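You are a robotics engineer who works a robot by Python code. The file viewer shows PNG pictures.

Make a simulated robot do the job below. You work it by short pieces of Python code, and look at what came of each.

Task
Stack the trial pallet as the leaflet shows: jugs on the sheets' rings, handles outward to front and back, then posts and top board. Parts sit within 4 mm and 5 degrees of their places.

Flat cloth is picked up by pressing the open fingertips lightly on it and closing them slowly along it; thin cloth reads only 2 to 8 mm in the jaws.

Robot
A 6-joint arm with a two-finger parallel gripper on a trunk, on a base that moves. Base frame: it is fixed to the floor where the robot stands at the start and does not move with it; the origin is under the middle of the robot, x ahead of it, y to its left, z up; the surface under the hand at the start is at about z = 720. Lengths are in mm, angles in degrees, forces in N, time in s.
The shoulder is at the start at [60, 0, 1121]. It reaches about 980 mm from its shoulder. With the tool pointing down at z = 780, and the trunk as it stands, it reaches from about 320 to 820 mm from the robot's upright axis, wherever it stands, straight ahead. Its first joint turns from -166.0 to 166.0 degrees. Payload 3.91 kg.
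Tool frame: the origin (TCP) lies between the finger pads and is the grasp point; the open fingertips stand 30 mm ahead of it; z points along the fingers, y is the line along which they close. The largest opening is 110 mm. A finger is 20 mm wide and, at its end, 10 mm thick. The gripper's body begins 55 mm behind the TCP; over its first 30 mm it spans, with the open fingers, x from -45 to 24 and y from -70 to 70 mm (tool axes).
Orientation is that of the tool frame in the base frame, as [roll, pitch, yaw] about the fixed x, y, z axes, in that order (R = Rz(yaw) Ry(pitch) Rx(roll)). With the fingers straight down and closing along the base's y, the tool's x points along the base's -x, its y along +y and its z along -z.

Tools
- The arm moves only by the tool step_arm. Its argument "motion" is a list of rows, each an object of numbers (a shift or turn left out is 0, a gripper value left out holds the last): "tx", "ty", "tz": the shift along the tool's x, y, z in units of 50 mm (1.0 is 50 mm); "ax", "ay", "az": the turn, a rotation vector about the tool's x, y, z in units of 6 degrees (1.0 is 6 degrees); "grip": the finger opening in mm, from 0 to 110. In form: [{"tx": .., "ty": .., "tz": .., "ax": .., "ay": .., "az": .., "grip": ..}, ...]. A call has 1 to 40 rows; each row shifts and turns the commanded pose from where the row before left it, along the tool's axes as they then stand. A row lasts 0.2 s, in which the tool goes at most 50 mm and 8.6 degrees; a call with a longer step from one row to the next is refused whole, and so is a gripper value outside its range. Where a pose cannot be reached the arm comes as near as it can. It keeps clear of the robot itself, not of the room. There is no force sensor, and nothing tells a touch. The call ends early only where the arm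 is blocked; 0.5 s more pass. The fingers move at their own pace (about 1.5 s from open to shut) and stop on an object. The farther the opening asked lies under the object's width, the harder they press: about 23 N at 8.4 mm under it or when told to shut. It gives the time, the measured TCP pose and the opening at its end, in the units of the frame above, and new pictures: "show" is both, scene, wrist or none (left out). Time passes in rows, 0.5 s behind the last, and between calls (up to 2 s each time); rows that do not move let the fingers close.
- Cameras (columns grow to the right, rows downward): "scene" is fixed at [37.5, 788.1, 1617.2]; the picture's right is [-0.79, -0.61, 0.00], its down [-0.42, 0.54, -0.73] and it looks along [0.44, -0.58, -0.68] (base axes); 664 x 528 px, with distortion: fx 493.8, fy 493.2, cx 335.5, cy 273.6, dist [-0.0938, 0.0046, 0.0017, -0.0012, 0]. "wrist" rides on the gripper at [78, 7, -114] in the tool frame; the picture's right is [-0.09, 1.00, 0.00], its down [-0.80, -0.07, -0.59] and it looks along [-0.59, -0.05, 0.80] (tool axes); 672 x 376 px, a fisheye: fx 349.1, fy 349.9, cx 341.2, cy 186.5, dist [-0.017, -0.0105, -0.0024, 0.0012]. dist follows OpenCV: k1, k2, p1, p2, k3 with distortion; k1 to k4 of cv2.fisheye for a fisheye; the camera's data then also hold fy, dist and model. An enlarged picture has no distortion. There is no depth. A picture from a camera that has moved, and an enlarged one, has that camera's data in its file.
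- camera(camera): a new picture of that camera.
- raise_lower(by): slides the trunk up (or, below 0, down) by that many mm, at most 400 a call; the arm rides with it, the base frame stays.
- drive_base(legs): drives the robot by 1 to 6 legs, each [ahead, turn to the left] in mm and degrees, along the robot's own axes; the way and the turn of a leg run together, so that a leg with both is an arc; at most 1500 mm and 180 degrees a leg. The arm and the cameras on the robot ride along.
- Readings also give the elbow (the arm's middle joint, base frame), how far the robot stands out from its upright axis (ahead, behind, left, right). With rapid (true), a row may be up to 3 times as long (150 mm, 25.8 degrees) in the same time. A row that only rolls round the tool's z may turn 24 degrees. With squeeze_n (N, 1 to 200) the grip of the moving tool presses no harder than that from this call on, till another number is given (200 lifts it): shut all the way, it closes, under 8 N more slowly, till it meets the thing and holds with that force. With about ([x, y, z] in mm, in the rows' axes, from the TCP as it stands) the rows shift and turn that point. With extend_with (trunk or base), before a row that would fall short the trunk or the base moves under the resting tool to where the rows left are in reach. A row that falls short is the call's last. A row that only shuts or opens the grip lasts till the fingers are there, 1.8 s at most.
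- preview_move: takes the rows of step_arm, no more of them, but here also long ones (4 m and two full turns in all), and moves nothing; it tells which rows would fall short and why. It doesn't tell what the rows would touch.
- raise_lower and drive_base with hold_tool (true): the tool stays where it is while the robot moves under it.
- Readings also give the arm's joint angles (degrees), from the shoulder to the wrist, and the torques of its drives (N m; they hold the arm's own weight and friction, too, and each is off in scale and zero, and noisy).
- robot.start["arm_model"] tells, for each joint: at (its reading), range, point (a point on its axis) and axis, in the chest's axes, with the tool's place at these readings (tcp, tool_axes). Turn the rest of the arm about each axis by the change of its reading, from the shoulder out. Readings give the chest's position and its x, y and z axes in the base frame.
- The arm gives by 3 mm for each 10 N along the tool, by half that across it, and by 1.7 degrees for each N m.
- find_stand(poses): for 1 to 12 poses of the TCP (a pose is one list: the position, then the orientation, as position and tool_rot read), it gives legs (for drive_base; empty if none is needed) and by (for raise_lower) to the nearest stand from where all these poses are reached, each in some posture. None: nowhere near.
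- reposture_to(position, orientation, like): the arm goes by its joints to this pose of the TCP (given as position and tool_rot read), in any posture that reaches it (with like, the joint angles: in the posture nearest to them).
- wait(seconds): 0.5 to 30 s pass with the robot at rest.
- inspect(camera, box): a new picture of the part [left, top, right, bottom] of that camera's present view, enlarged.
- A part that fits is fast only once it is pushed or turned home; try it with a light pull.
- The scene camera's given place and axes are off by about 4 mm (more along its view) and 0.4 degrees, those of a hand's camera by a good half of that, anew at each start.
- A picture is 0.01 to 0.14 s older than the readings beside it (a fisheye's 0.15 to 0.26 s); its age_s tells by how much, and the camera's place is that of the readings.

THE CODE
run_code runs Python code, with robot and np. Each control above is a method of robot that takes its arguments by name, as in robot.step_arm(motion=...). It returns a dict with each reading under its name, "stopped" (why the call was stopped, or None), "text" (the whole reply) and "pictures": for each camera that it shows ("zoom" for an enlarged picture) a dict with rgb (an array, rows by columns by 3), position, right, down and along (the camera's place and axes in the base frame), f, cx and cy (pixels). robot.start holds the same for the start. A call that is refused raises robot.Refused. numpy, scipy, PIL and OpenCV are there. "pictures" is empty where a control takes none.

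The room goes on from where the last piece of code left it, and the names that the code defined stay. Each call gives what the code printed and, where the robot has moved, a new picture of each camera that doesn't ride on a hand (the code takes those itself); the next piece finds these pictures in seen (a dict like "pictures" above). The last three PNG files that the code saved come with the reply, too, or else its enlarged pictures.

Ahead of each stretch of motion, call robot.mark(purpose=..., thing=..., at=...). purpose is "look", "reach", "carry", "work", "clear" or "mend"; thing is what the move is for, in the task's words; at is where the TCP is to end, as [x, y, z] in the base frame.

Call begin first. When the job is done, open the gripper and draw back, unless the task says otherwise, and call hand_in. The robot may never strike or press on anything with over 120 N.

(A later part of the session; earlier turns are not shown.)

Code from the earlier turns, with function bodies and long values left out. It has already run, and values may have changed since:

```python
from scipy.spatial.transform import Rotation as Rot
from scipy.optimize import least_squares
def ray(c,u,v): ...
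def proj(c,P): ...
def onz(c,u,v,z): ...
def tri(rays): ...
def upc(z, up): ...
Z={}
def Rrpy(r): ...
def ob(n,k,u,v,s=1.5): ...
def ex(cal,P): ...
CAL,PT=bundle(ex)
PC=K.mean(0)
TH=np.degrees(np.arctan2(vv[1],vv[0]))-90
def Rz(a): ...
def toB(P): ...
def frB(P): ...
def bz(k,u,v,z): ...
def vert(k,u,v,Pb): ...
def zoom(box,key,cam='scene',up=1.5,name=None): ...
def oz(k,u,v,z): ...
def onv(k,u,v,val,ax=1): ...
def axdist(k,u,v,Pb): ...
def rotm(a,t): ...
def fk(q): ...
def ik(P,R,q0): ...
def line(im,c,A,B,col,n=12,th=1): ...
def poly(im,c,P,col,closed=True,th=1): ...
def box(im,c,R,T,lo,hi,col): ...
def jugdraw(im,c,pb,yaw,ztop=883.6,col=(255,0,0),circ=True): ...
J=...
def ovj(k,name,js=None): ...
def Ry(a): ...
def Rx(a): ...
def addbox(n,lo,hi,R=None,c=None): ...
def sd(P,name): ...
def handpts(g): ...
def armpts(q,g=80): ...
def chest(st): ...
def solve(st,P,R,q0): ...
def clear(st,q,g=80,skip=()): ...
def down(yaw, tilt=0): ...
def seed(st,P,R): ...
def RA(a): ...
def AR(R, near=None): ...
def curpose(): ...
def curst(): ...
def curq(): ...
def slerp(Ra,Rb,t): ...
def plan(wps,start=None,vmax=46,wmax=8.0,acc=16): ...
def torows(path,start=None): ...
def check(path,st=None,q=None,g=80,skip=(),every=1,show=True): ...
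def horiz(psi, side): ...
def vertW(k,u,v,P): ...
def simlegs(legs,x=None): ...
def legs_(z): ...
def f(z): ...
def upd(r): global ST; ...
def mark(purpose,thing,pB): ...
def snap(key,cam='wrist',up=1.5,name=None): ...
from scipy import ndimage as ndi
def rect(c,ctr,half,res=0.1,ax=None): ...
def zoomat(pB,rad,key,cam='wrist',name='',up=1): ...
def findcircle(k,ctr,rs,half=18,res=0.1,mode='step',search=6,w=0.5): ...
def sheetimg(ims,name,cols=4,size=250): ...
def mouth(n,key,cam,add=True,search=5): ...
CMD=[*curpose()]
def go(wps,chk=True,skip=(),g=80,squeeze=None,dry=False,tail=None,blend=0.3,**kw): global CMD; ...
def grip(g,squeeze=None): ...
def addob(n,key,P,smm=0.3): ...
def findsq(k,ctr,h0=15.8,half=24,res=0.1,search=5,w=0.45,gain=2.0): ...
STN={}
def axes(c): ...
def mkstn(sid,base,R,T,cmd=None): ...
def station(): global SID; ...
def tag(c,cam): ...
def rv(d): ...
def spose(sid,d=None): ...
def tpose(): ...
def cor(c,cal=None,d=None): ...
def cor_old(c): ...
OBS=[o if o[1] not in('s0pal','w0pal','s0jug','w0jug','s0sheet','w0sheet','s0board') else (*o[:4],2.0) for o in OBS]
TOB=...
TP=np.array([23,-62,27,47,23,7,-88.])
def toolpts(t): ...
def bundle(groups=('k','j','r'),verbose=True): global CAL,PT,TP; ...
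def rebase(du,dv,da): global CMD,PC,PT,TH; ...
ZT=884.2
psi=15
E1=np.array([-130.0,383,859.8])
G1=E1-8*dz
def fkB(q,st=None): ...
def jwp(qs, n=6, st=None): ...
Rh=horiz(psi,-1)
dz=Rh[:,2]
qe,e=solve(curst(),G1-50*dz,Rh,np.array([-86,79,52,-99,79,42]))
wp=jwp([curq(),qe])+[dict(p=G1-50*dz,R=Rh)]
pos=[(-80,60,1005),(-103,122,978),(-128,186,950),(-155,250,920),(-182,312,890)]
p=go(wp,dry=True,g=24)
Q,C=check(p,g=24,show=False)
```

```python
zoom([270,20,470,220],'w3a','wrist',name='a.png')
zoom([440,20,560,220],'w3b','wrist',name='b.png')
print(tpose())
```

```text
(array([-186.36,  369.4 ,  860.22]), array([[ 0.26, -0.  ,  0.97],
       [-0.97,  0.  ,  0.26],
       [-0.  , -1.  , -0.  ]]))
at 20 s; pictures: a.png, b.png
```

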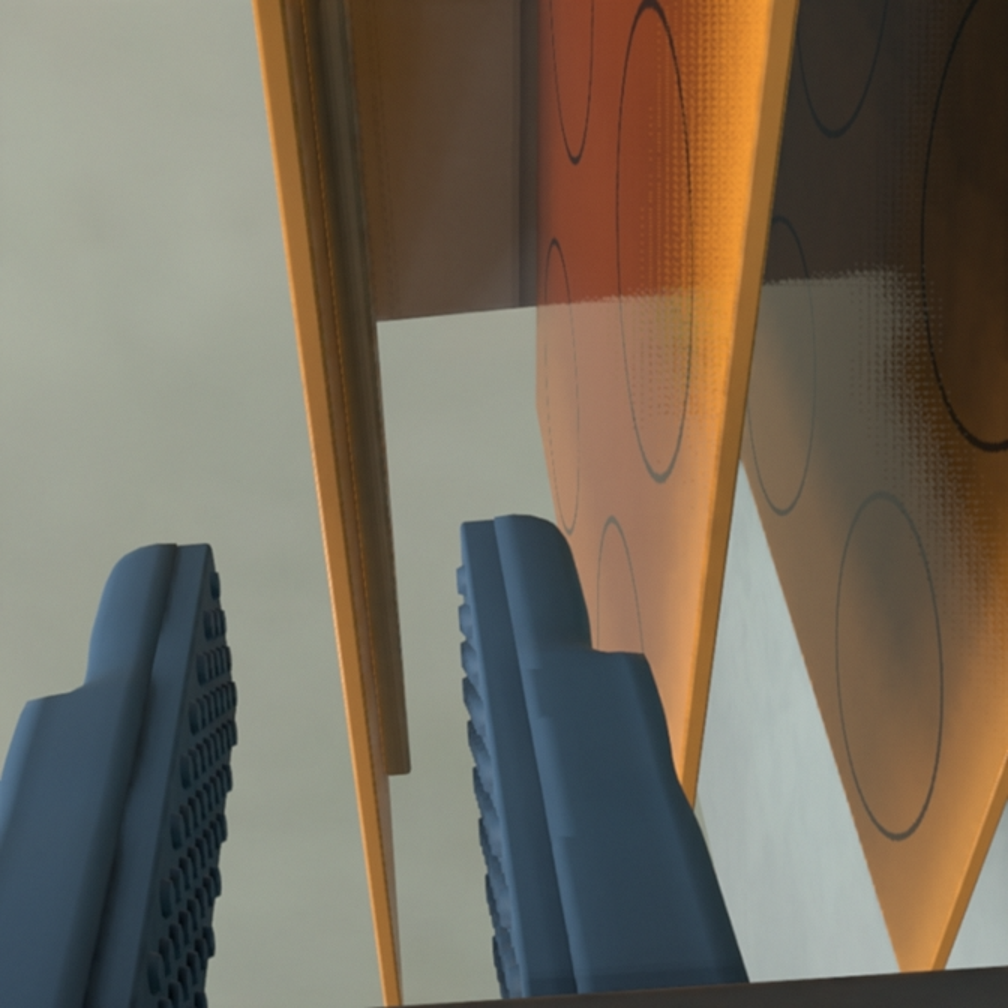

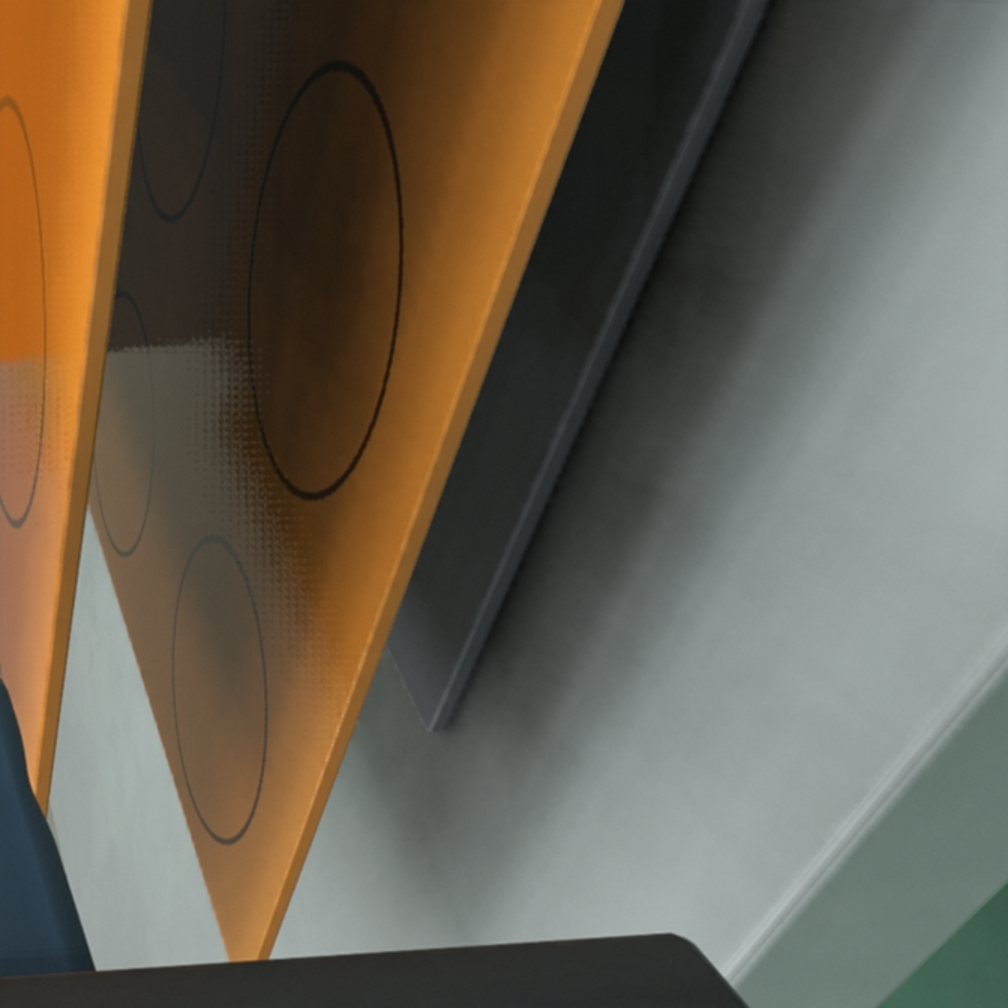

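```python
for a in [(251,0),(281,0),(317,500),(335,500),(371,900),(383,900),(770,0),(799,0),(705,500),(731,500),(932,965),(946,965)]: print(a,onv('w3a',*a,-130.2,0))
for a in [(597,0),(624,0),(390,600),(405,600)]: print(a,onv('w3b',*a,-130.2,0))
print('rack base corner',bz('w3b',440,731,720),bz('w3b',770,0,720),'bench edge',bz('w3b',735,972,720),bz('w3b',1005,640,720))
for u in(-95,-85,-75): print('shelf corner',onv('w3a',388,774,u,0),onv('w3a',410,772,u,0))
print('back wall left',onv('w3a',378,321,64,0))
```

```text
(251, 0) [-130.2   326.46  863.11]
(281, 0) [-130.2   326.73  860.43]
(317, 500) [-130.2   382.84  863.02]
(335, 500) [-130.2   383.07  860.91]
(371, 900) [-130.2   462.2   862.71]
(383, 900) [-130.2   462.43  860.82]
(770, 0) [-130.2   331.07  816.34]
(799, 0) [-130.2   331.33  813.71]
(705, 500) [-130.2   387.83  817.04]
(731, 500) [-130.2   388.17  813.93]
(932, 965) [-130.2   492.19  769.26]
(946, 965) [-130.2   492.49  766.86]
(597, 0) [-130.2   326.32  770.17]
(624, 0) [-130.2   326.58  767.5 ]
(390, 600) [-130.2   403.13  768.89]
(405, 600) [-130.2   403.36  766.75]
rack base corner [-80.91 487.18 720.  ] [-81.54 348.4  720.  ] bench edge [-168.96  445.83  720.  ] [-167.56  381.85  720.  ]
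shelf corner [-95.   472.37 859.24] [-95.   472.29 855.33]
shelf corner [-85.   483.69 859.6 ] [-85.   483.6  855.47]
shelf corner [-75.   495.   859.95] [-75.   494.91 855.61]
back wall left [ 64.   483.64 855.87]
at 20 s; pictures: none, as the robot has not moved
```

```python
TOB+= [('Sm2','s3',766,633,2),('Sm1','s3',770,677,2)]
E1=np.array([-130.2,383,861.8]); G1=E1-6*dz
CMD=[tpose()[0],tpose()[1]]
go([dict(p=G1-25*dz,R=Rh,v=25),dict(p=G1,R=Rh,v=18)],chk=False)
grip(0)
snap('W4'); zoomat((-35,387,862),190,'s4',cam='scene',name='b.png',up=1.5);print(tpose())
```

```text
t 20.9 stopped None pB [-136.62  380.61  863.1 ] ang [-93.28  90.32  18.42] grip 23.7 q [-85.3  81.2  47.8 -98.9  79.6  39.7]
  read-cmd [-0.63 -0.84  1.3 ] [-0.02 -0.32  0.15]
t 21.8 stopped None pB [-136.47  380.85  863.2 ] ang [-75.05  90.2   -0.  ] grip 2.2 q [-85.3  81.2  47.7 -98.8  79.6  39.6]
(array([-136.69,  381.23,  863.48]), array([[ 0.26,  0.  ,  0.97],
       [-0.97, -0.  ,  0.26],
       [ 0.  , -1.  ,  0.  ]]))
at 22 s; pictures: scene, W4.png, b.png
```

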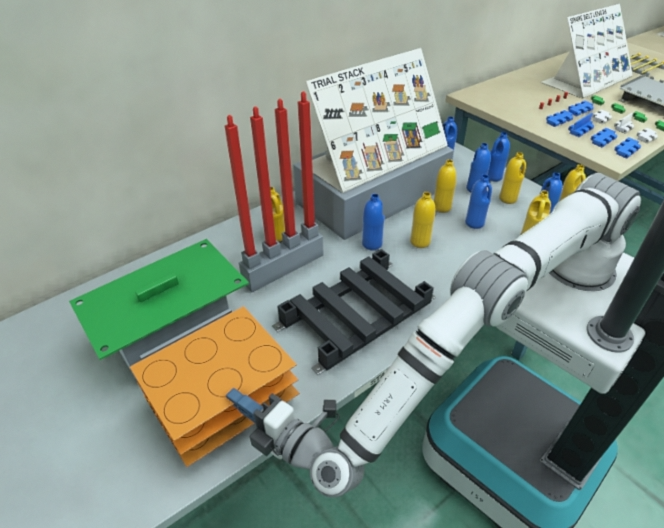

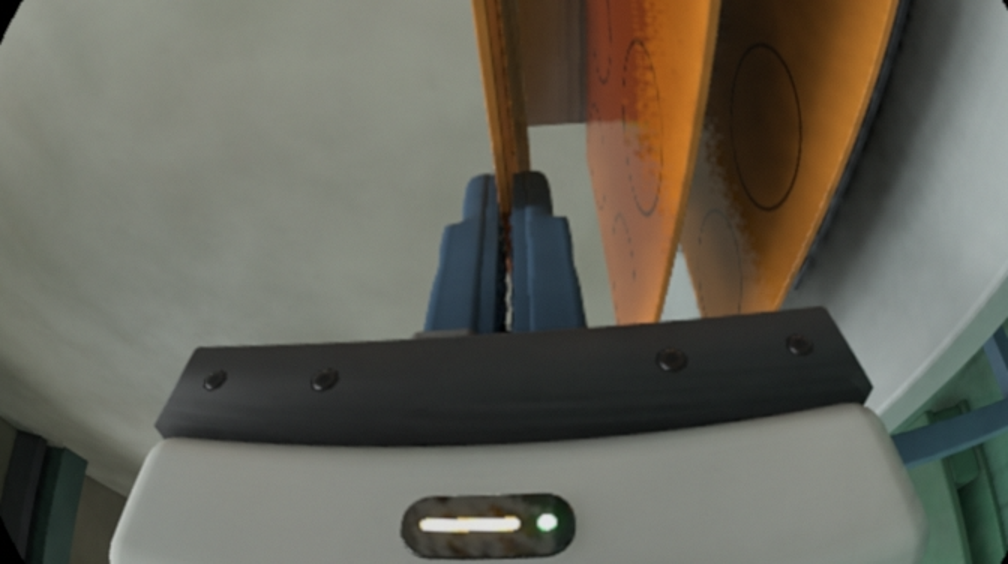

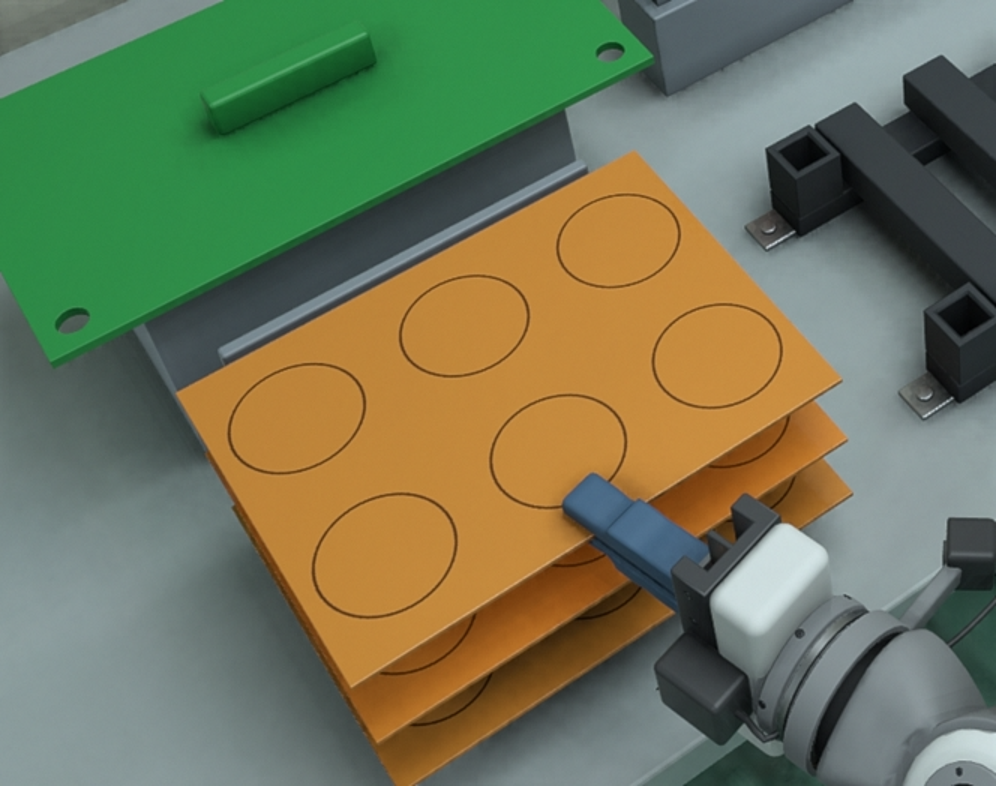

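```python
RL=np.array([(su*46.27,sv*86.55,0) for su in(1,-1) for sv in(1,0,-1)])
def findring(k,ctr,Rs,search=5):
    c=cor(Z[k]);res=.2;half=42
    im,e1,e2,n=rect(c,ctr,half,res,(-Rs[:,1],-Rs[:,0])); G=np.log(ndi.gaussian_filter(im.astype(float).sum(2),1.2)+30)
    a=np.linspace(0,2*np.pi,120,endpoint=False)
    def samp(x,y,r): return ndi.map_coordinates(G,[n+(y+r*np.sin(a))/res,n+(x+r*np.cos(a))/res],order=1,mode='nearest')
    def sc(z):
        x,y,r=z; return -np.mean(np.tanh(2*np.maximum(np.minimum(samp(x,y,r+1.3),samp(x,y,r-1.3))-samp(x,y,r),0)))
    best=min((sc((x,y,30.65)),x,y,30.65) for x in np.arange(-search,search+.01,.6) for y in np.arange(-search,search+.01,.6))
    from scipy.optimize import minimize
    s=minimize(sc,best[1:],method='Nelder-Mead',options=dict(xatol=.01,initial_simplex=np.array(best[1:])+np.vstack([np.zeros(3),.3*np.eye(3)])))
    return np.array(ctr,float)+s.x[0]*e1+s.x[1]*e2,s.x[2],-s.fun
def fitsheet(k,C,Rs,which=range(6),search=5,minsc=0.2):
    out=[]
    for i in which:
        P,r,s=findring(k,C+Rs@RL[i],Rs,search); l=Rs.T@(P-C)
        print('  ring',i,(l-RL[i])[:2],'r %.2f s %.2f'%(r,s))
        if s>minsc: out.append((RL[i],l))
    A=np.array([o[0] for o in out]);B=np.array([o[1] for o in out])
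    def f(x): return ((A*x[3])@Rz(x[2]).T+[x[0],x[1],0]-B)[:,:2].ravel()
    s=least_squares(f,[0,0,0,1.]); print(' fit',s.x[:3],'scale %.4f'%s.x[3],'res %.2f'%np.abs(s.fun).max())
    return C+Rs@np.array([s.x[0],s.x[1],0]),Rs@Rz(s.x[2])
Cs,Rs=fitsheet('s4',np.array([-35,387,863.]),np.eye(3));print(Cs)
Cs0,Rs0=fitsheet('s0sheet',np.array([-35,387,861.]),np.eye(3));print(Cs0)
pt,Rt=tpose()
# sheet top face in tool frame: its plane is the pads' mid plane + 1.2
Cs=np.array([Cs0[0],Cs0[1],pt[2]+1.2]); HR_=Rh.T@Rs0; HP=Rh.T@(Cs-pt); print(HP)
def toolfor(C,Rs): R=Rs@HR_.T; return C-R@HP,R
def tilted(th,dzz=0,du=0,dv=0,da=0,ztop=762.5):
    Rs=Rz(da)@Ry(th); far=np.array([95+du,dv,ztop+dzz]); return far-Rs@np.array([95,0,0]),Rs
Pp,Rp=toolfor(*tilted(5.5,14)); print(Pp,Rp[:,2])
CMD=[pt,Rt]
wp=[dict(p=pt+[-8,-4,24],R=Rh,v=14,r=15),dict(p=(-120,110,885),R=slerp(Rh,Rp,.5),r=70),dict(p=Pp+[0,5,45],R=Rp,r=40),dict(p=Pp,R=Rp,v=20)]
p=go(wp,dry=True,g=2,skip=('srack',))
for P,R,_ in p:
    cs=np.array([P+R@(HP+HR_@np.array([a,b,0])) for a in(95,-95) for b in(125,-125)]); print(P.round(),'sheet z',cs[:,2].round(),'vmax',cs[:,1].max().round(),'umax',cs[:,0].max().round())
```

```text
ring 0 [-0.12  0.48] r 30.69 s 0.83
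  ring 1 [-0.1   0.45] r 30.69 s 0.81
  ring 2 [-0.08  0.45] r 30.68 s 0.78
  ring 3 [-0.16  0.41] r 30.70 s 0.85
  ring 4 [-0.14  0.37] r 30.70 s 0.73
  ring 5 [-0.09  0.35] r 30.69 s 0.81
 fit [-0.11  0.42  0.03] scale 1.0003 res 0.04
[-35.11 387.42 863.  ]
  ring 0 [0.21 0.37] r 30.67 s 0.85
  ring 1 [0.21 0.3 ] r 30.67 s 0.84
  ring 2 [0.21 0.27] r 30.66 s 0.82
  ring 3 [0.25 0.28] r 30.70 s 0.89
  ring 4 [0.27 0.17] r 30.70 s 0.87
  ring 5 [0.28 0.1 ] r 30.68 s 0.85
 fit [0.24 0.25 0.03] scale 1.0004 res 0.09
[-34.76 387.25 861.  ]
[ 20.57  -1.2  100.01]
[-101.14   -5.96  794.18] [ 0.96  0.26 -0.09]
rows 15 ikerr 0.0 minclear (np.float64(7.8), 'pallet', 144) @ 14 
 qmin [ -86.   54.   49. -109.   80.   39.] qmax [-80.  80. 131. -98.  89. 104.] qend [ -80.   64.  129. -109.   89.  104.] dqmax [ 1.  5. 12.  2.  1.  7.]
every row is in reach
[-140.  380.  873.] sheet z [874. 874. 874. 874.] vmax 511.0 umax 57.0
[-143.  375.  884.] sheet z [885. 885. 885. 885.] vmax 506.0 umax 54.0
[-143.  355.  887.] sheet z [888. 888. 888. 888.] vmax 486.0 umax 54.0
[-139.  321.  887.] sheet z [886. 886. 888. 888.] vmax 452.0 umax 57.0
[-136.  278.  887.] sheet z [884. 884. 888. 888.] vmax 409.0 umax 61.0
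[-132.  235.  886.] sheet z [882. 882. 887. 887.] vmax 366.0 umax 65.0
[-128.  192.  886.] sheet z [880. 880. 887. 887.] vmax 323.0 umax 69.0
[-123.  150.  884.] sheet z [877. 877. 885. 885.] vmax 281.0 umax 73.0
[-118.  107.  878.] sheet z [869. 869. 879. 879.] vmax 238.0 umax 78.0
[-112.   66.  867.] sheet z [855. 855. 867. 867.] vmax 197.0 umax 84.0
[-106.   30.  852.] sheet z [837. 837. 852. 852.] vmax 161.0 umax 90.0
[-103.    8.  838.] sheet z [821. 821. 838. 838.] vmax 139.0 umax 93.0
[-101.   -2.  822.] sheet z [805. 805. 823. 823.] vmax 129.0 umax 95.0
[-101.   -5.  804.] sheet z [786. 786. 804. 804.] vmax 126.0 umax 95.0
[-101.   -6.  794.] sheet z [776. 776. 795. 795.] vmax 125.0 umax 95.0
at 22 s; pictures: scene
```

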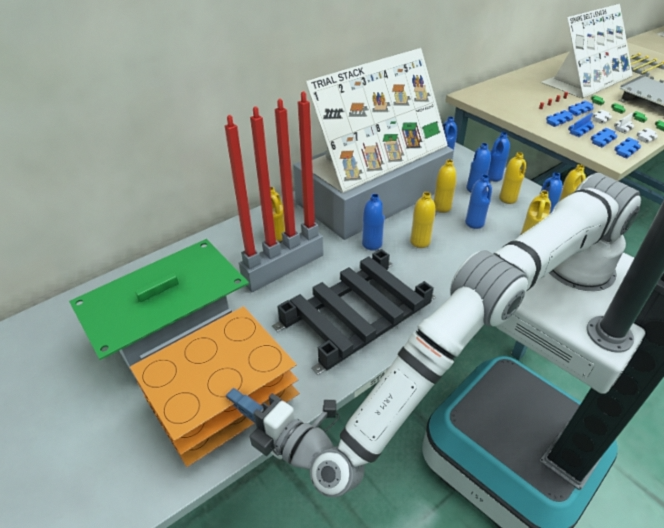

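```python
mark('carry','first sheet',toolfor(*tilted(5.5))[0])
go(wp,chk=False)
snap('W5'); zoomat((0,0,780),200,'s5',cam='scene',name='b.png',up=1.5);pt,Rt=tpose()
Cs,Rs=pt+Rt@HP,Rt@HR_;print(Cs,Rot.from_matrix(Rs).as_euler('xyz',degrees=True))
Cs,Rs=fitsheet('s5',Cs,Rs);print(Cs)
zoom([280,0,480,200],'w5a','wrist',name='c.png');
```

```text
t 25.3 stopped None pB [-100.49   -5.57  791.9 ] ang [-88.21  84.35  13.32] grip 2.2 q [ -80.4   64.4  129.2 -109.5   89.   104.1]
  read-cmd [ 0.64  0.39 -2.28] [-0.16  0.15  0.14]
[  1.02   0.26 783.99] [-0.12  5.63  0.09]
  ring 0 [-2.55  1.18] r 30.47 s 0.76
  ring 1 [-2.34  1.54] r 30.49 s 0.69
  ring 2 [-2.14  1.85] r 30.49 s 0.66
  ring 3 [-1.78  0.81] r 30.50 s 0.78
  ring 4 [-1.61  1.11] r 30.53 s 0.64
  ring 5 [-1.38  1.38] r 30.51 s 0.72
 fit [-1.97  1.31  0.17] scale 0.9950 res 0.22
[ -0.94   1.57 784.18]
at 25 s; pictures: scene, W5.png, b.png, c.png
```

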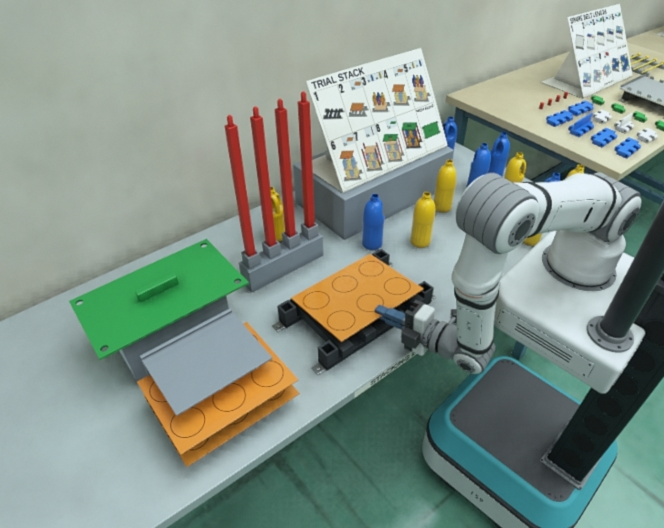

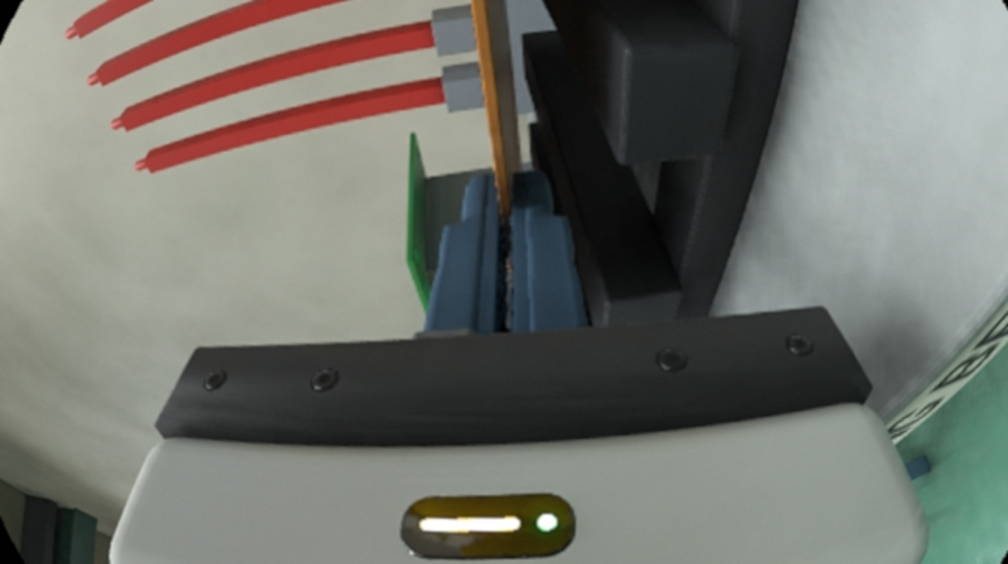

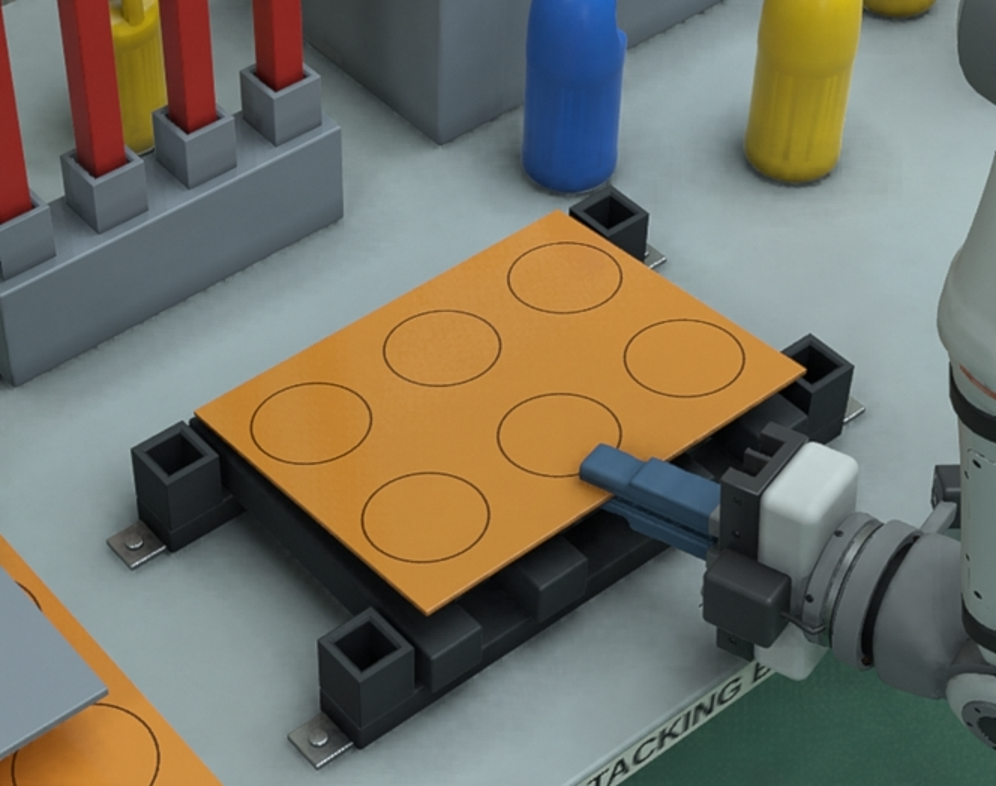

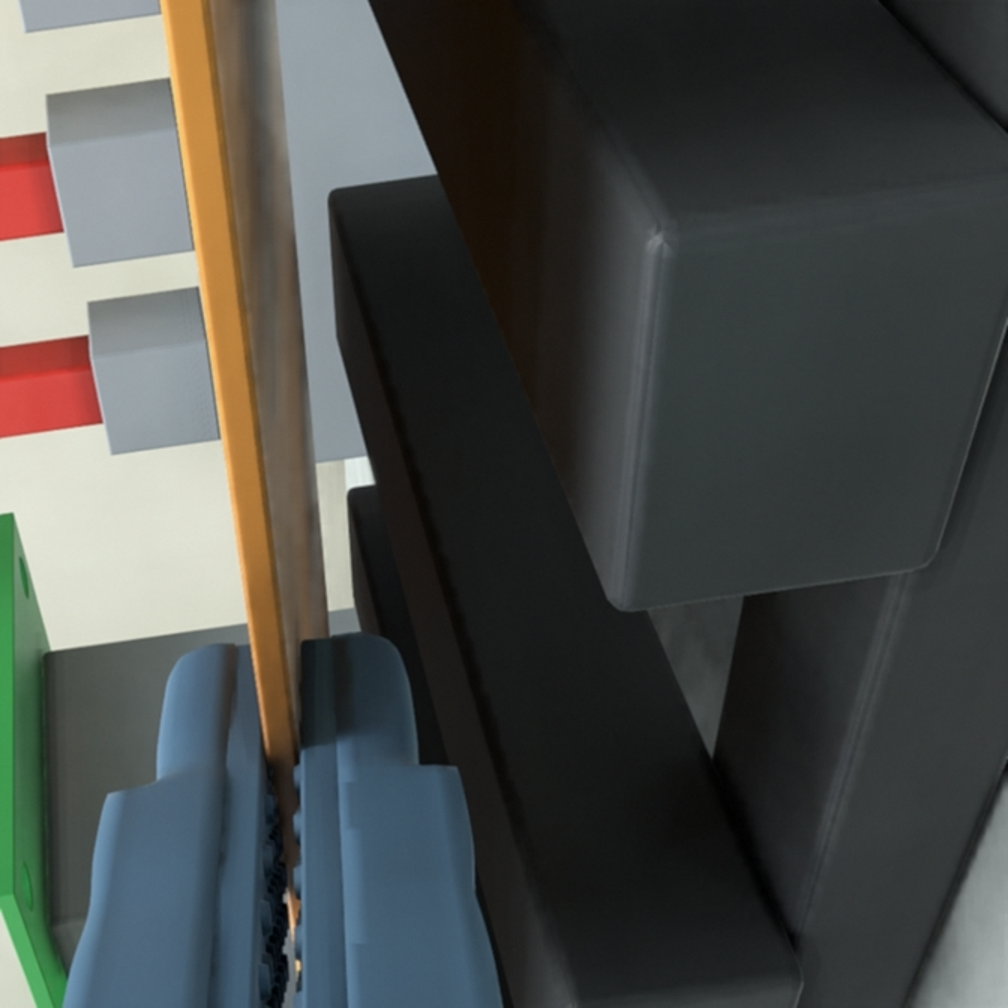

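```python
print('near top',[onv('w5a',*a,-94,0) for a in[(160,0),(230,480)]]);print('near bottom',[onv('w5a',*a,-94,0) for a in[(205,0),(262,480)]])
print('far bottom',[onv('w5a',*a,95,0) for a in[(277,0),(300,300),(327,630)]])
print('slat near',[onv('w5a',*a,-99.6,0) for a in[(655,235),(620,600)]],'slat far',[onv('w5a',*a,99.6,0) for a in[(329,192),(338,335),(347,490)]])
print('slat side edge v=-27.5',[onv('w5a',*a,-27.5,1) for a in[(370,0),(500,325),(605,595)]])
print('board',onv('w5a',24,578,238.6,1),'collar top',onv('w5a',47,96,222.3,0),onv('w5a',88,303,222.3,0))
print('table', onv('W5',890,425,-170,0),onv('W5',1005,300,-170,0))
```

```text
near top [array([-94.  , -76.57, 793.49]), array([-94.  , -44.3 , 793.21])]
near bottom [array([-94.  , -76.25, 790.9 ]), array([-94.  , -43.91, 790.82])]
far bottom [array([ 95.  , -10.94, 771.3 ]), array([ 95.  ,  42.85, 771.67]), array([ 95.  , 126.92, 771.84])]
slat near [array([-99.6 , -61.38, 764.25]), array([-99.6 , -32.24, 763.94])] slat far [array([ 99.6 ,  24.65, 763.97]), array([ 99.6 ,  53.95, 764.01]), array([ 99.6 ,  91.45, 764.23])]
slat side edge v=-27.5 [array([ 41.97, -27.5 , 762.48]), array([-48.28, -27.5 , 762.73]), array([-93.03, -27.5 , 763.09])]
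board [286.41 238.6  870.86] collar top [222.3   47.18 821.78] [222.3  102.46 821.89]
table [-170.    -12.23  715.3 ] [-170.    -59.73  718.66]
at 25 s; pictures: none, as the robot has not moved
```

```python
zoom([30,0,130,125],'w5p','wrist',name='a.png')
zoom([265,0,345,100],'w5c','wrist',name='b.png')
zoomat((-100,-10,765),75,'s5z',cam='scene',name='c.png',up=1.5);
```

```text
at 25 s; pictures: a.png, b.png, c.png
```

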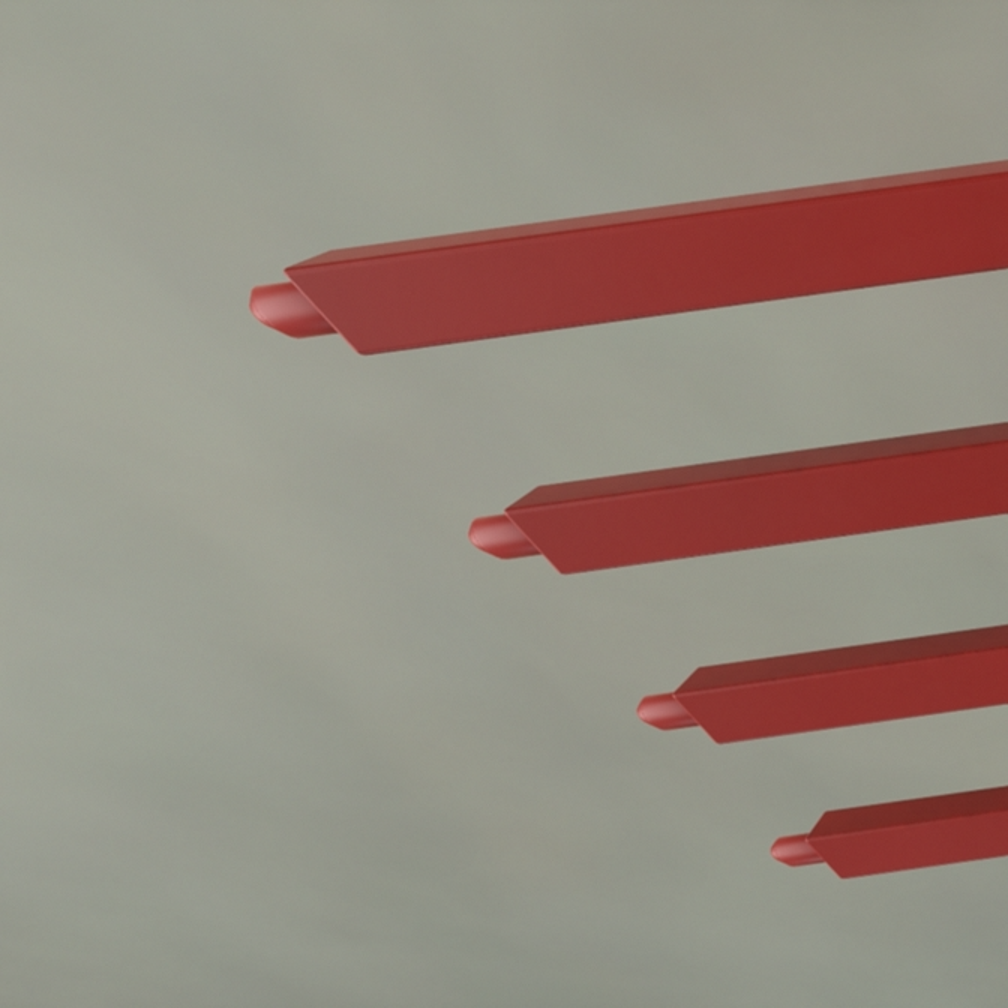

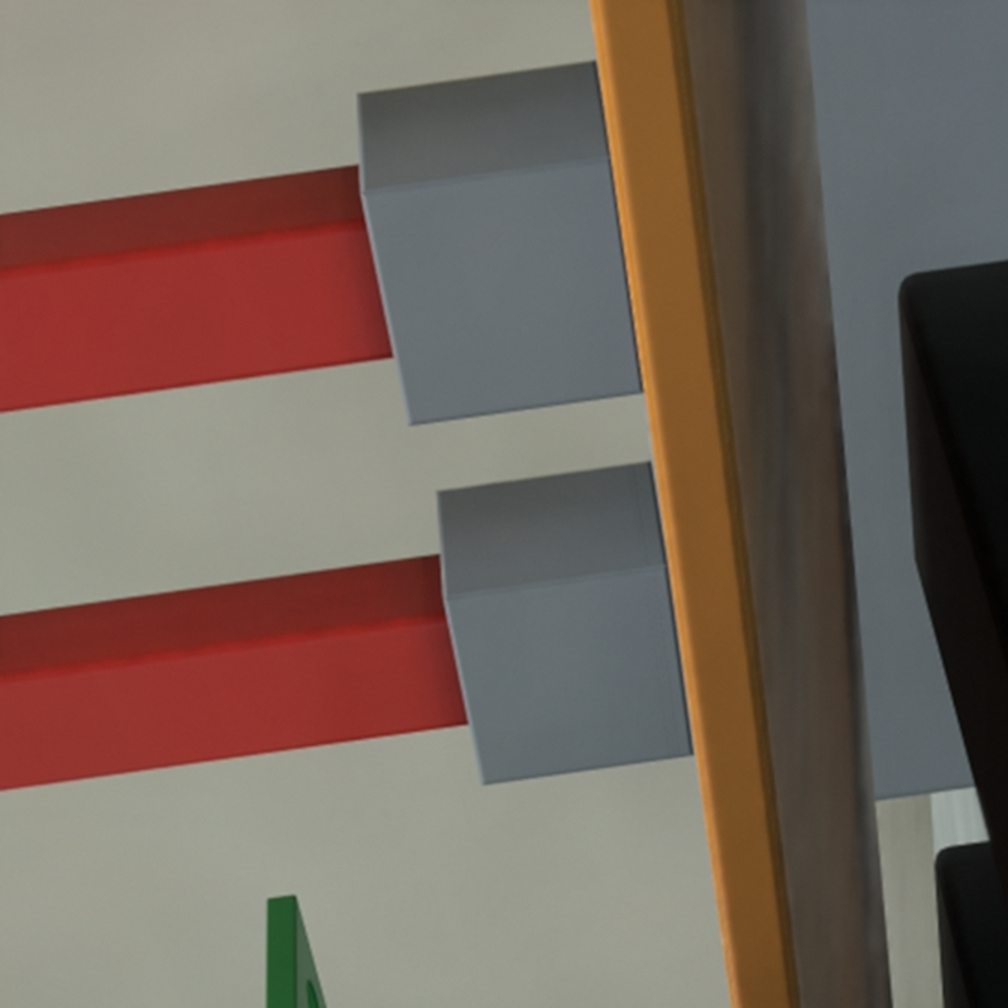

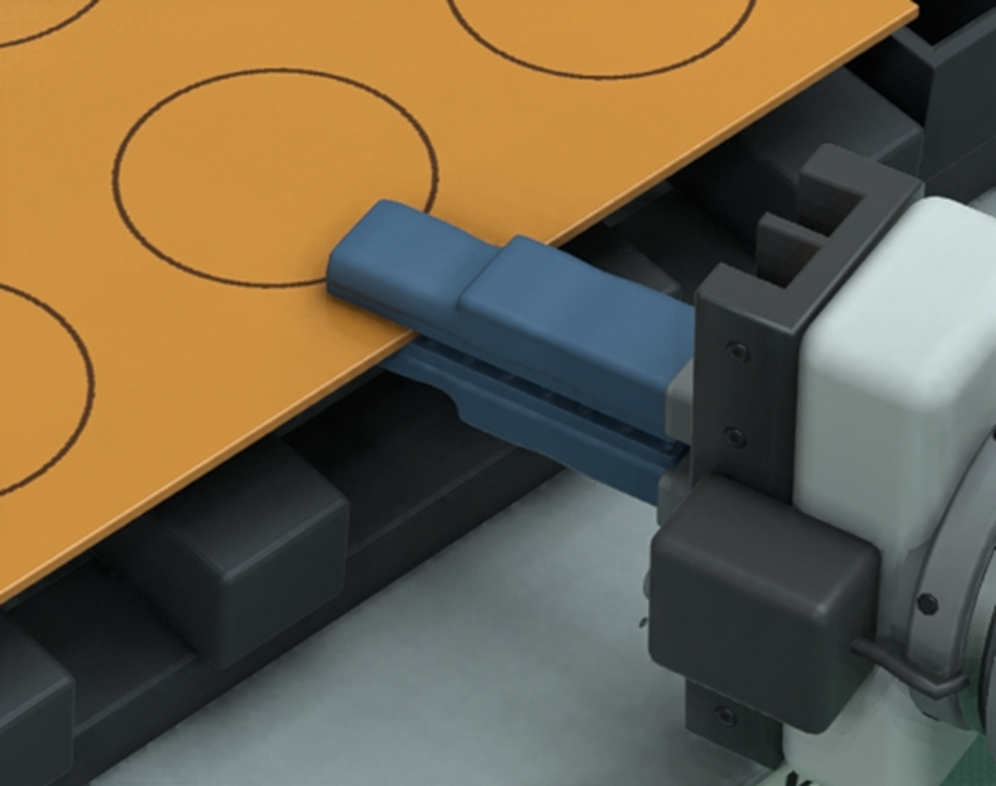

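```python
TOB=[t for t in TOB if t[1]!='s3']+[('Nm2','s3',766,633,2),('Nm1','s3',770,677,2),('Nm2','s5z',738,351,1.5),('Nm1','s5z',735,438,1.5),('Np2','s5z',726,716,1.5)]
def toolpts(t): return dict(Sm2=(t[0],-t[3],t[1]),Sm1=(t[0],-t[2],t[1]),Sp1=(t[0],t[2],t[1]),Sp2=(t[0],t[3],t[1]),Nm2=(-t[0],-t[3],t[1]),Nm1=(-t[0],-t[2],t[1]),Np1=(-t[0],t[2],t[1]),Np2=(-t[0],t[3],t[1]),led=tuple(t[4:7]),tipLo=(0,64,30),tipRi=(0,-55,30))
for n,a,b in [('c1L',(265,512),(484,783)),('c1R',(349,472),(447,598)),('c2L',(420,437),(411,424)),('c2R',(499,400),(365,191))]:
    ob(n,'s0postbot',*a,1.5);ob(n,'w5c',*b,2)
for n,a,b in [('p1L',(131,365),(843,878)),('p2L',(342,295),(720,743)),('p3L',(541,231),(564,574)),('p4L',(727,170),(362,354)),('p1R',(199,343),(807,840)),('p2R',(404,273),(676,694)),('p3R',(598,209),(506,511)),('p4R',(781,149),(286,270))]:
    ob(n,'s0posttop',*a,2.5);ob(n,'w5p',*b,2.5)
ob('bNR','s0board',941,307,1.5);ob('bNR','w5c',268,899,2.5)
ob('lat3','s0pal',764,401,3);ob('lat3','w5a',657,238,6);ob('lat3L','s0pal',711,435,3);ob('lat3L','w5a',620,600,6)
s=bundle(groups=('k','j','r','p','c'))
for n in PT: print(n,PT[n])
```

```text
cal [ 2.04 -1.47 -1.91  0.19 -0.02  0.38 -1.49 -0.22 -0.23 -0.04  0.07 -0.02] 
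sd  [1.62 1.39 1.59 0.05 0.08 0.06 0.61 0.12 0.71 0.06 0.09 0.06] rms 6.028190969075571 tp [ 23.61 -64.33  25.24  46.02  23.56   6.44 -87.61]
0 [ 0.04 -0.56  0.54 -0.01 -0.07  0.01]
1 [-0.05  0.1  -0.27 -0.02  0.03  0.  ]
2 [ 1.11  0.46  0.27 -0.    0.03 -0.03]
3 [-0.85  2.63 -0.75 -0.02 -0.03 -0.02]
5 [-1.44  2.13 -2.77 -0.08 -0.05 -0.07]
bNR [207.77 160.13 858.35]
c1L [225.78 155.6  822.23]
c1R [225.99 123.21 822.19]
c2L [225.92  95.49 822.24]
c2R [226.57  62.98 822.11]
hNR [122.91 238.27 874.62]
jB1 [ -70.36 -681.68  884.58]
jB2 [  48.56 -506.08  884.57]
jB3 [ 174.39 -761.51  884.48]
jB4 [ 166.42 -651.87  884.5 ]
jB5 [ 353.33 -708.32  884.5 ]
jB6 [ 167.5  -200.66  884.51]
jY1 [ -89.98 -780.09  884.51]
jY2 [-102.63 -571.24  884.59]
jY3 [  64.56 -692.9   884.42]
jY4 [ 164.76 -489.05  884.47]
jY5 [  89.05 -313.7   884.59]
kFL [ 78.67 148.33 770.68]
kFR [  78.26 -148.67  770.72]
kNL [-77.96 147.63 770.56]
kNR [ -78.17 -149.11  770.7 ]
lat3 [-99.51 -58.62 761.02]
lat3L [-98.83 -28.5  760.59]
p1L [ 233.35  149.19 1160.3 ]
p1R [ 232.8   130.29 1160.31]
p2L [ 233.05   88.57 1160.29]
p2R [ 233.45   69.74 1160.3 ]
p3L [ 232.27   28.28 1160.27]
p3R [ 232.96    9.31 1160.33]
p4L [ 232.18  -32.1  1160.26]
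p4R [ 232.91  -51.24 1160.31]
ra [ 11.51 299.77 861.3 ]
rb [ 11.7  386.35 861.35]
rd [-80.9  299.87 861.49]
rf [-80.57 472.72 861.37]
sBNR [-129.7   261.44  765.64]
sTFR [ 60.5  261.53 861.33]
at 25 s; pictures: none, as the robot has not moved
```

```python
OBS=[o for o in OBS if o[0]!='bNR']
ob('bFR','s0board',738,95,1.5);ob('bFR','w5c',268,899,2.5)
import inspect as _i
SPRI=np.array([1.3,1.3,1.3,.12,.12,.12])
def bundle(groups=('k','j','r','p','c'),verbose=True):
    global CAL,PT,TP
    from collections import Counter
    cnt=Counter(o[0] for o in OBS)
    names=sorted(n for n in cnt if len({(Z[o[1]]['kind'],Z[o[1]]['stn'] if Z[o[1]]['kind']=='wrist' else 0) for o in OBS if o[0]==n})>1 or n[0] in groups)
    P0=[]
    for n in names:
        rs=[ray(cor(Z[o[1]]),o[2],o[3]) for o in OBS if o[0]==n]
        if len({tuple(r[0].round()) for r in rs})>1: P0.append(tri(rs)[0])
        else: o,d=rs[0]; P0.append(o+d*({'k':770,'j':884,'r':862}.get(n[0],900)-o[2])/d[2])
    ix={n:i for i,n in enumerate(names)}
    sids=sorted({Z[o[1]]['stn'] for o in OBS if Z[o[1]]['kind']=='wrist'}|{Z[o[1]]['stn'] for o in TOB}); ns=len(sids)
    keys={o[1] for o in OBS if o[0] in ix}|{o[1] for o in TOB}
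    light={k:{a:b for a,b in Z[k].items() if a!='rgb'} for k in keys}
    def f(x):
        cal=x[:12];tp=toolpts(x[12:19]);D=dict(zip(sids,x[19:19+6*ns].reshape(-1,6)));P=x[19+6*ns:].reshape(-1,3); r=[]
        cs={k:cor(light[k],cal,D.get(light[k]['stn'])) for k in keys}
        for n,k,u,v,s in OBS:
            if n in ix: r+=list((proj(cs[k],P[ix[n]])[0]-(u,v))/s)
        for n,k,u,v,s in TOB:
            R,T=spose(light[k]['stn'],D[light[k]['stn']]); r+=list((proj(cs[k],T+R@np.array(tp[n]))[0]-(u,v))/s)
        r+=list(cal/np.array([4,4,4,.3,.3,.3,2,2,2,.2,.2,.2]))+[(x[12]-23)/1]
        r+=list((x[19:19+6*ns].reshape(-1,6)/SPRI).ravel())
        for pre in groups:
            zs=np.array([P[ix[n],2] for n in names if n[0]==pre]); r+=list((zs-zs.mean())/0.2)
        return np.array(r)
    s=least_squares(f,np.r_[CAL,TP,np.ravel([STN[i]['d'] for i in sids]),np.ravel(P0)],loss='soft_l1',f_scale=2,x_scale='jac',max_nfev=15)
    CAL=s.x[:12];TP=s.x[12:19]
    for i,d in zip(sids,s.x[19:19+6*ns].reshape(-1,6)): STN[i]['d']=d
    PT={n:toB(s.x[19+6*ns:].reshape(-1,3)[ix[n]]) for n in names}
    cov=np.linalg.inv(s.jac.T@s.jac)
    if verbose:
        print('cal',CAL,'\nsd ',np.sqrt(np.diag(cov))[:12],'rms',np.sqrt(np.mean(s.fun**2)),'tp',TP)
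        for i in sids: print(i,STN[i]['d'][:3]@Rz(TH),STN[i]['d'][3:]@Rz(TH))
        oo=[o for o in OBS if o[0] in ix]+TOB; print('big',[(o[0],o[1],s.fun[2*i:2*i+2].round(1)) for i,o in enumerate(oo) if np.abs(s.fun[2*i:2*i+2]).max()>2.2])
    return s
s=bundle()
for n in PT:
    if n[0] in 'kpclrb': print(n,PT[n])
print('near bottom',[onv('w5a',*a,-94,0) for a in[(205,0),(262,480)]])
print('far bottom',[onv('w5a',*a,95,0) for a in[(277,0),(300,300),(327,630)]])
print('slat near',[onv('w5a',*a,-99.6,0) for a in[(655,235),(620,600)]],'slat far',[onv('w5a',*a,99.6,0) for a in[(329,192),(338,335),(347,490)]])
```

```text
cal [ 1.4  -3.81 -3.51  0.15 -0.12  0.39 -1.2  -0.24 -1.17 -0.05 -0.01 -0.04] 
sd  [1.88 1.54 1.88 0.06 0.08 0.08 0.58 0.14 0.84 0.07 0.1  0.07] rms 0.4731825190613173 tp [ 23.72 -65.24  25.28  46.08  24.85   6.49 -89.15]
0 [-0.06 -1.15  1.11] [ 0.06 -0.06  0.06]
1 [ 0.03  0.62 -0.98] [-0.01  0.02 -0.02]
2 [0.4  0.11 0.65] [-0.06  0.03 -0.06]
3 [-0.35  0.37 -0.24] [ 0.01 -0.01 -0.  ]
5 [-0.23  0.31 -0.15] [-0.1  -0.01 -0.06]
big [('kNL', 'w0pal', array([2.3, 2. ]))]
bFR [297.79 218.58 875.25]
c1L [225.26 153.77 824.21]
c1R [225.49 121.43 824.17]
c2L [225.42  93.76 824.23]
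c2R [226.15  61.3  824.13]
kFL [ 77.58 147.15 773.55]
kFR [  77.24 -148.76  773.58]
kNL [-78.69 146.64 773.43]
kNR [ -78.68 -149.17  773.53]
lat3 [-98.61 -60.28 763.54]
lat3L [-98.   -30.08 763.08]
p1L [ 232.69  147.34 1161.11]
p1R [ 232.15  128.49 1161.12]
p2L [ 232.41   86.86 1161.1 ]
p2R [ 232.81   68.07 1161.11]
p3L [ 231.64   26.72 1161.07]
p3R [ 232.33    7.82 1161.13]
p4L [ 231.56  -33.44 1161.06]
p4R [ 232.33  -52.5  1161.11]
ra [ 10.53 298.03 863.64]
rb [ 10.7  384.21 863.68]
rd [-81.53 298.07 863.79]
rf [-81.41 470.4  863.7 ]
near bottom [array([-94.  , -76.07, 791.07]), array([-94.  , -43.31, 790.94])]
far bottom [array([ 95.  , -10.66, 771.35]), array([ 95.  ,  43.38, 771.63]), array([ 95.  , 127.88, 771.65])]
slat near [array([-99.6 , -61.02, 764.03]), array([-99.6 , -31.47, 763.66])] slat far [array([ 99.6 ,  25.08, 763.92]), array([ 99.6 ,  54.52, 763.91]), array([ 99.6 ,  92.2 , 764.07])]
at 25 s; pictures: none, as the robot has not moved
```

```python
def recentre():
    global ZT
    K=np.array([PT[n] for n in('kNL','kNR','kFL','kFR')]); c=K.mean(0); K=K-c
    a=np.degrees(np.sum(np.sign(K[:,0])*78.2*K[:,1]-np.sign(K[:,1])*148*K[:,0])/np.sum(K[:,0]**2+K[:,1]**2))
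    for n in J:
        if 'j'+n in PT: J[n][:2]=list(PT['j'+n][:2])
    ZT=np.mean([PT[n][2] for n in PT if n[0]=='j']); print('recentre',c,a,'ZT',ZT); rebase(c[0],c[1],a)
recentre()
pt,Rt=tpose();print(pt)
Rs=Ry(5.85); Cs=np.array([1,0,(791.0+771.55)/2+2.4])
Cs,Rs=fitsheet('s5',Cs,Rs);print(Cs,Rot.from_matrix(Rs).as_euler('xyz',degrees=True))
print('far edge',Cs+Rs@[95,0,-2.4],'near',Cs+Rs@[-95,0,-2.4])
print('hand lowest now',min((pt+Rt@np.array([x,58,z]))[2] for x in(-24,24) for z in(-55,-75)))
```

```text
recentre [ -0.64  -1.03 773.52] 0.011960027867383727 ZT 886.2046501053314
[-100.12   -4.5   792.65]
  ring 0 [ 0.48 -1.29] r 30.60 s 0.76
  ring 1 [ 1.01 -1.12] r 30.63 s 0.69
  ring 2 [ 1.52 -1.05] r 30.65 s 0.66
  ring 3 [ 0.76 -1.45] r 30.61 s 0.79
  ring 4 [ 1.23 -1.28] r 30.63 s 0.64
  ring 5 [ 1.74 -1.19] r 30.64 s 0.72
 fit [ 1.12 -1.23  0.26] scale 0.9982 res 0.19
[  2.12  -1.23 783.56] [0.03 5.85 0.26]
far edge [ 96.38  -0.79 771.49] near [-92.63  -1.67 790.86]
hand lowest now 739.6638099978475
at 25 s; pictures: none, as the robot has not moved
```

```python
print('runner top',onv('w5a',935,560,-99.6,0),'runner front',bz('w5a',905,575,738.5))
HR_=Rt.T@Rs; HP=Rt.T@(Cs-pt); CMD=[pt,Rt]
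Pp,Rp=toolfor(*tilted(5.4,0.1,du=0.6,ztop=763.8+2.4)); print(Pp-pt)
go([dict(p=Pp+[0,0,3],R=Rp,v=6,r=2),dict(p=Pp,R=Rp,v=3)],chk=False)
grip(47)
snap('W6'); zoomat((0,0,770),200,'s6',cam='scene',name='b.png',up=1.5)
Cs1,Rs1=fitsheet('s6',np.array([0,0,766.2]),np.eye(3));print(Cs1)
```

```text
runner top [-99.6  -30.43 738.19] runner front [-96.43 -26.62 738.5 ]
[-1.18  1.7  -9.12]
t 26.0 stopped None pB [-102.1    -3.31  784.5 ] ang [-89.47  85.05  14.05] grip 2.2 q [ -80.8   65.7  127.9 -108.4   89.4  104.1]
  read-cmd [-0.81 -0.52  0.98] [ 0.16 -0.22 -0.15]
t 27.2 stopped None pB [-102.15   -3.12  784.2 ] ang [-89.19  84.96  13.78] grip 47.3 q [ -80.8   65.8  127.9 -108.4   89.3  104.1]
  ring 0 [ 0.83 -2.59] r 30.63 s 0.78
  ring 1 [ 0.12 -2.38] r 30.62 s 0.75
  ring 2 [-0.57 -2.17] r 30.62 s 0.71
  ring 3 [ 0.96 -1.94] r 30.63 s 0.79
  ring 4 [ 0.27 -1.76] r 30.63 s 0.61
  ring 5 [-0.42 -1.58] r 30.62 s 0.75
 fit [ 0.2  -2.07 -0.44] scale 0.9980 res 0.08
[  0.2   -2.07 766.2 ]
at 27 s; pictures: scene, W6.png, b.png
```

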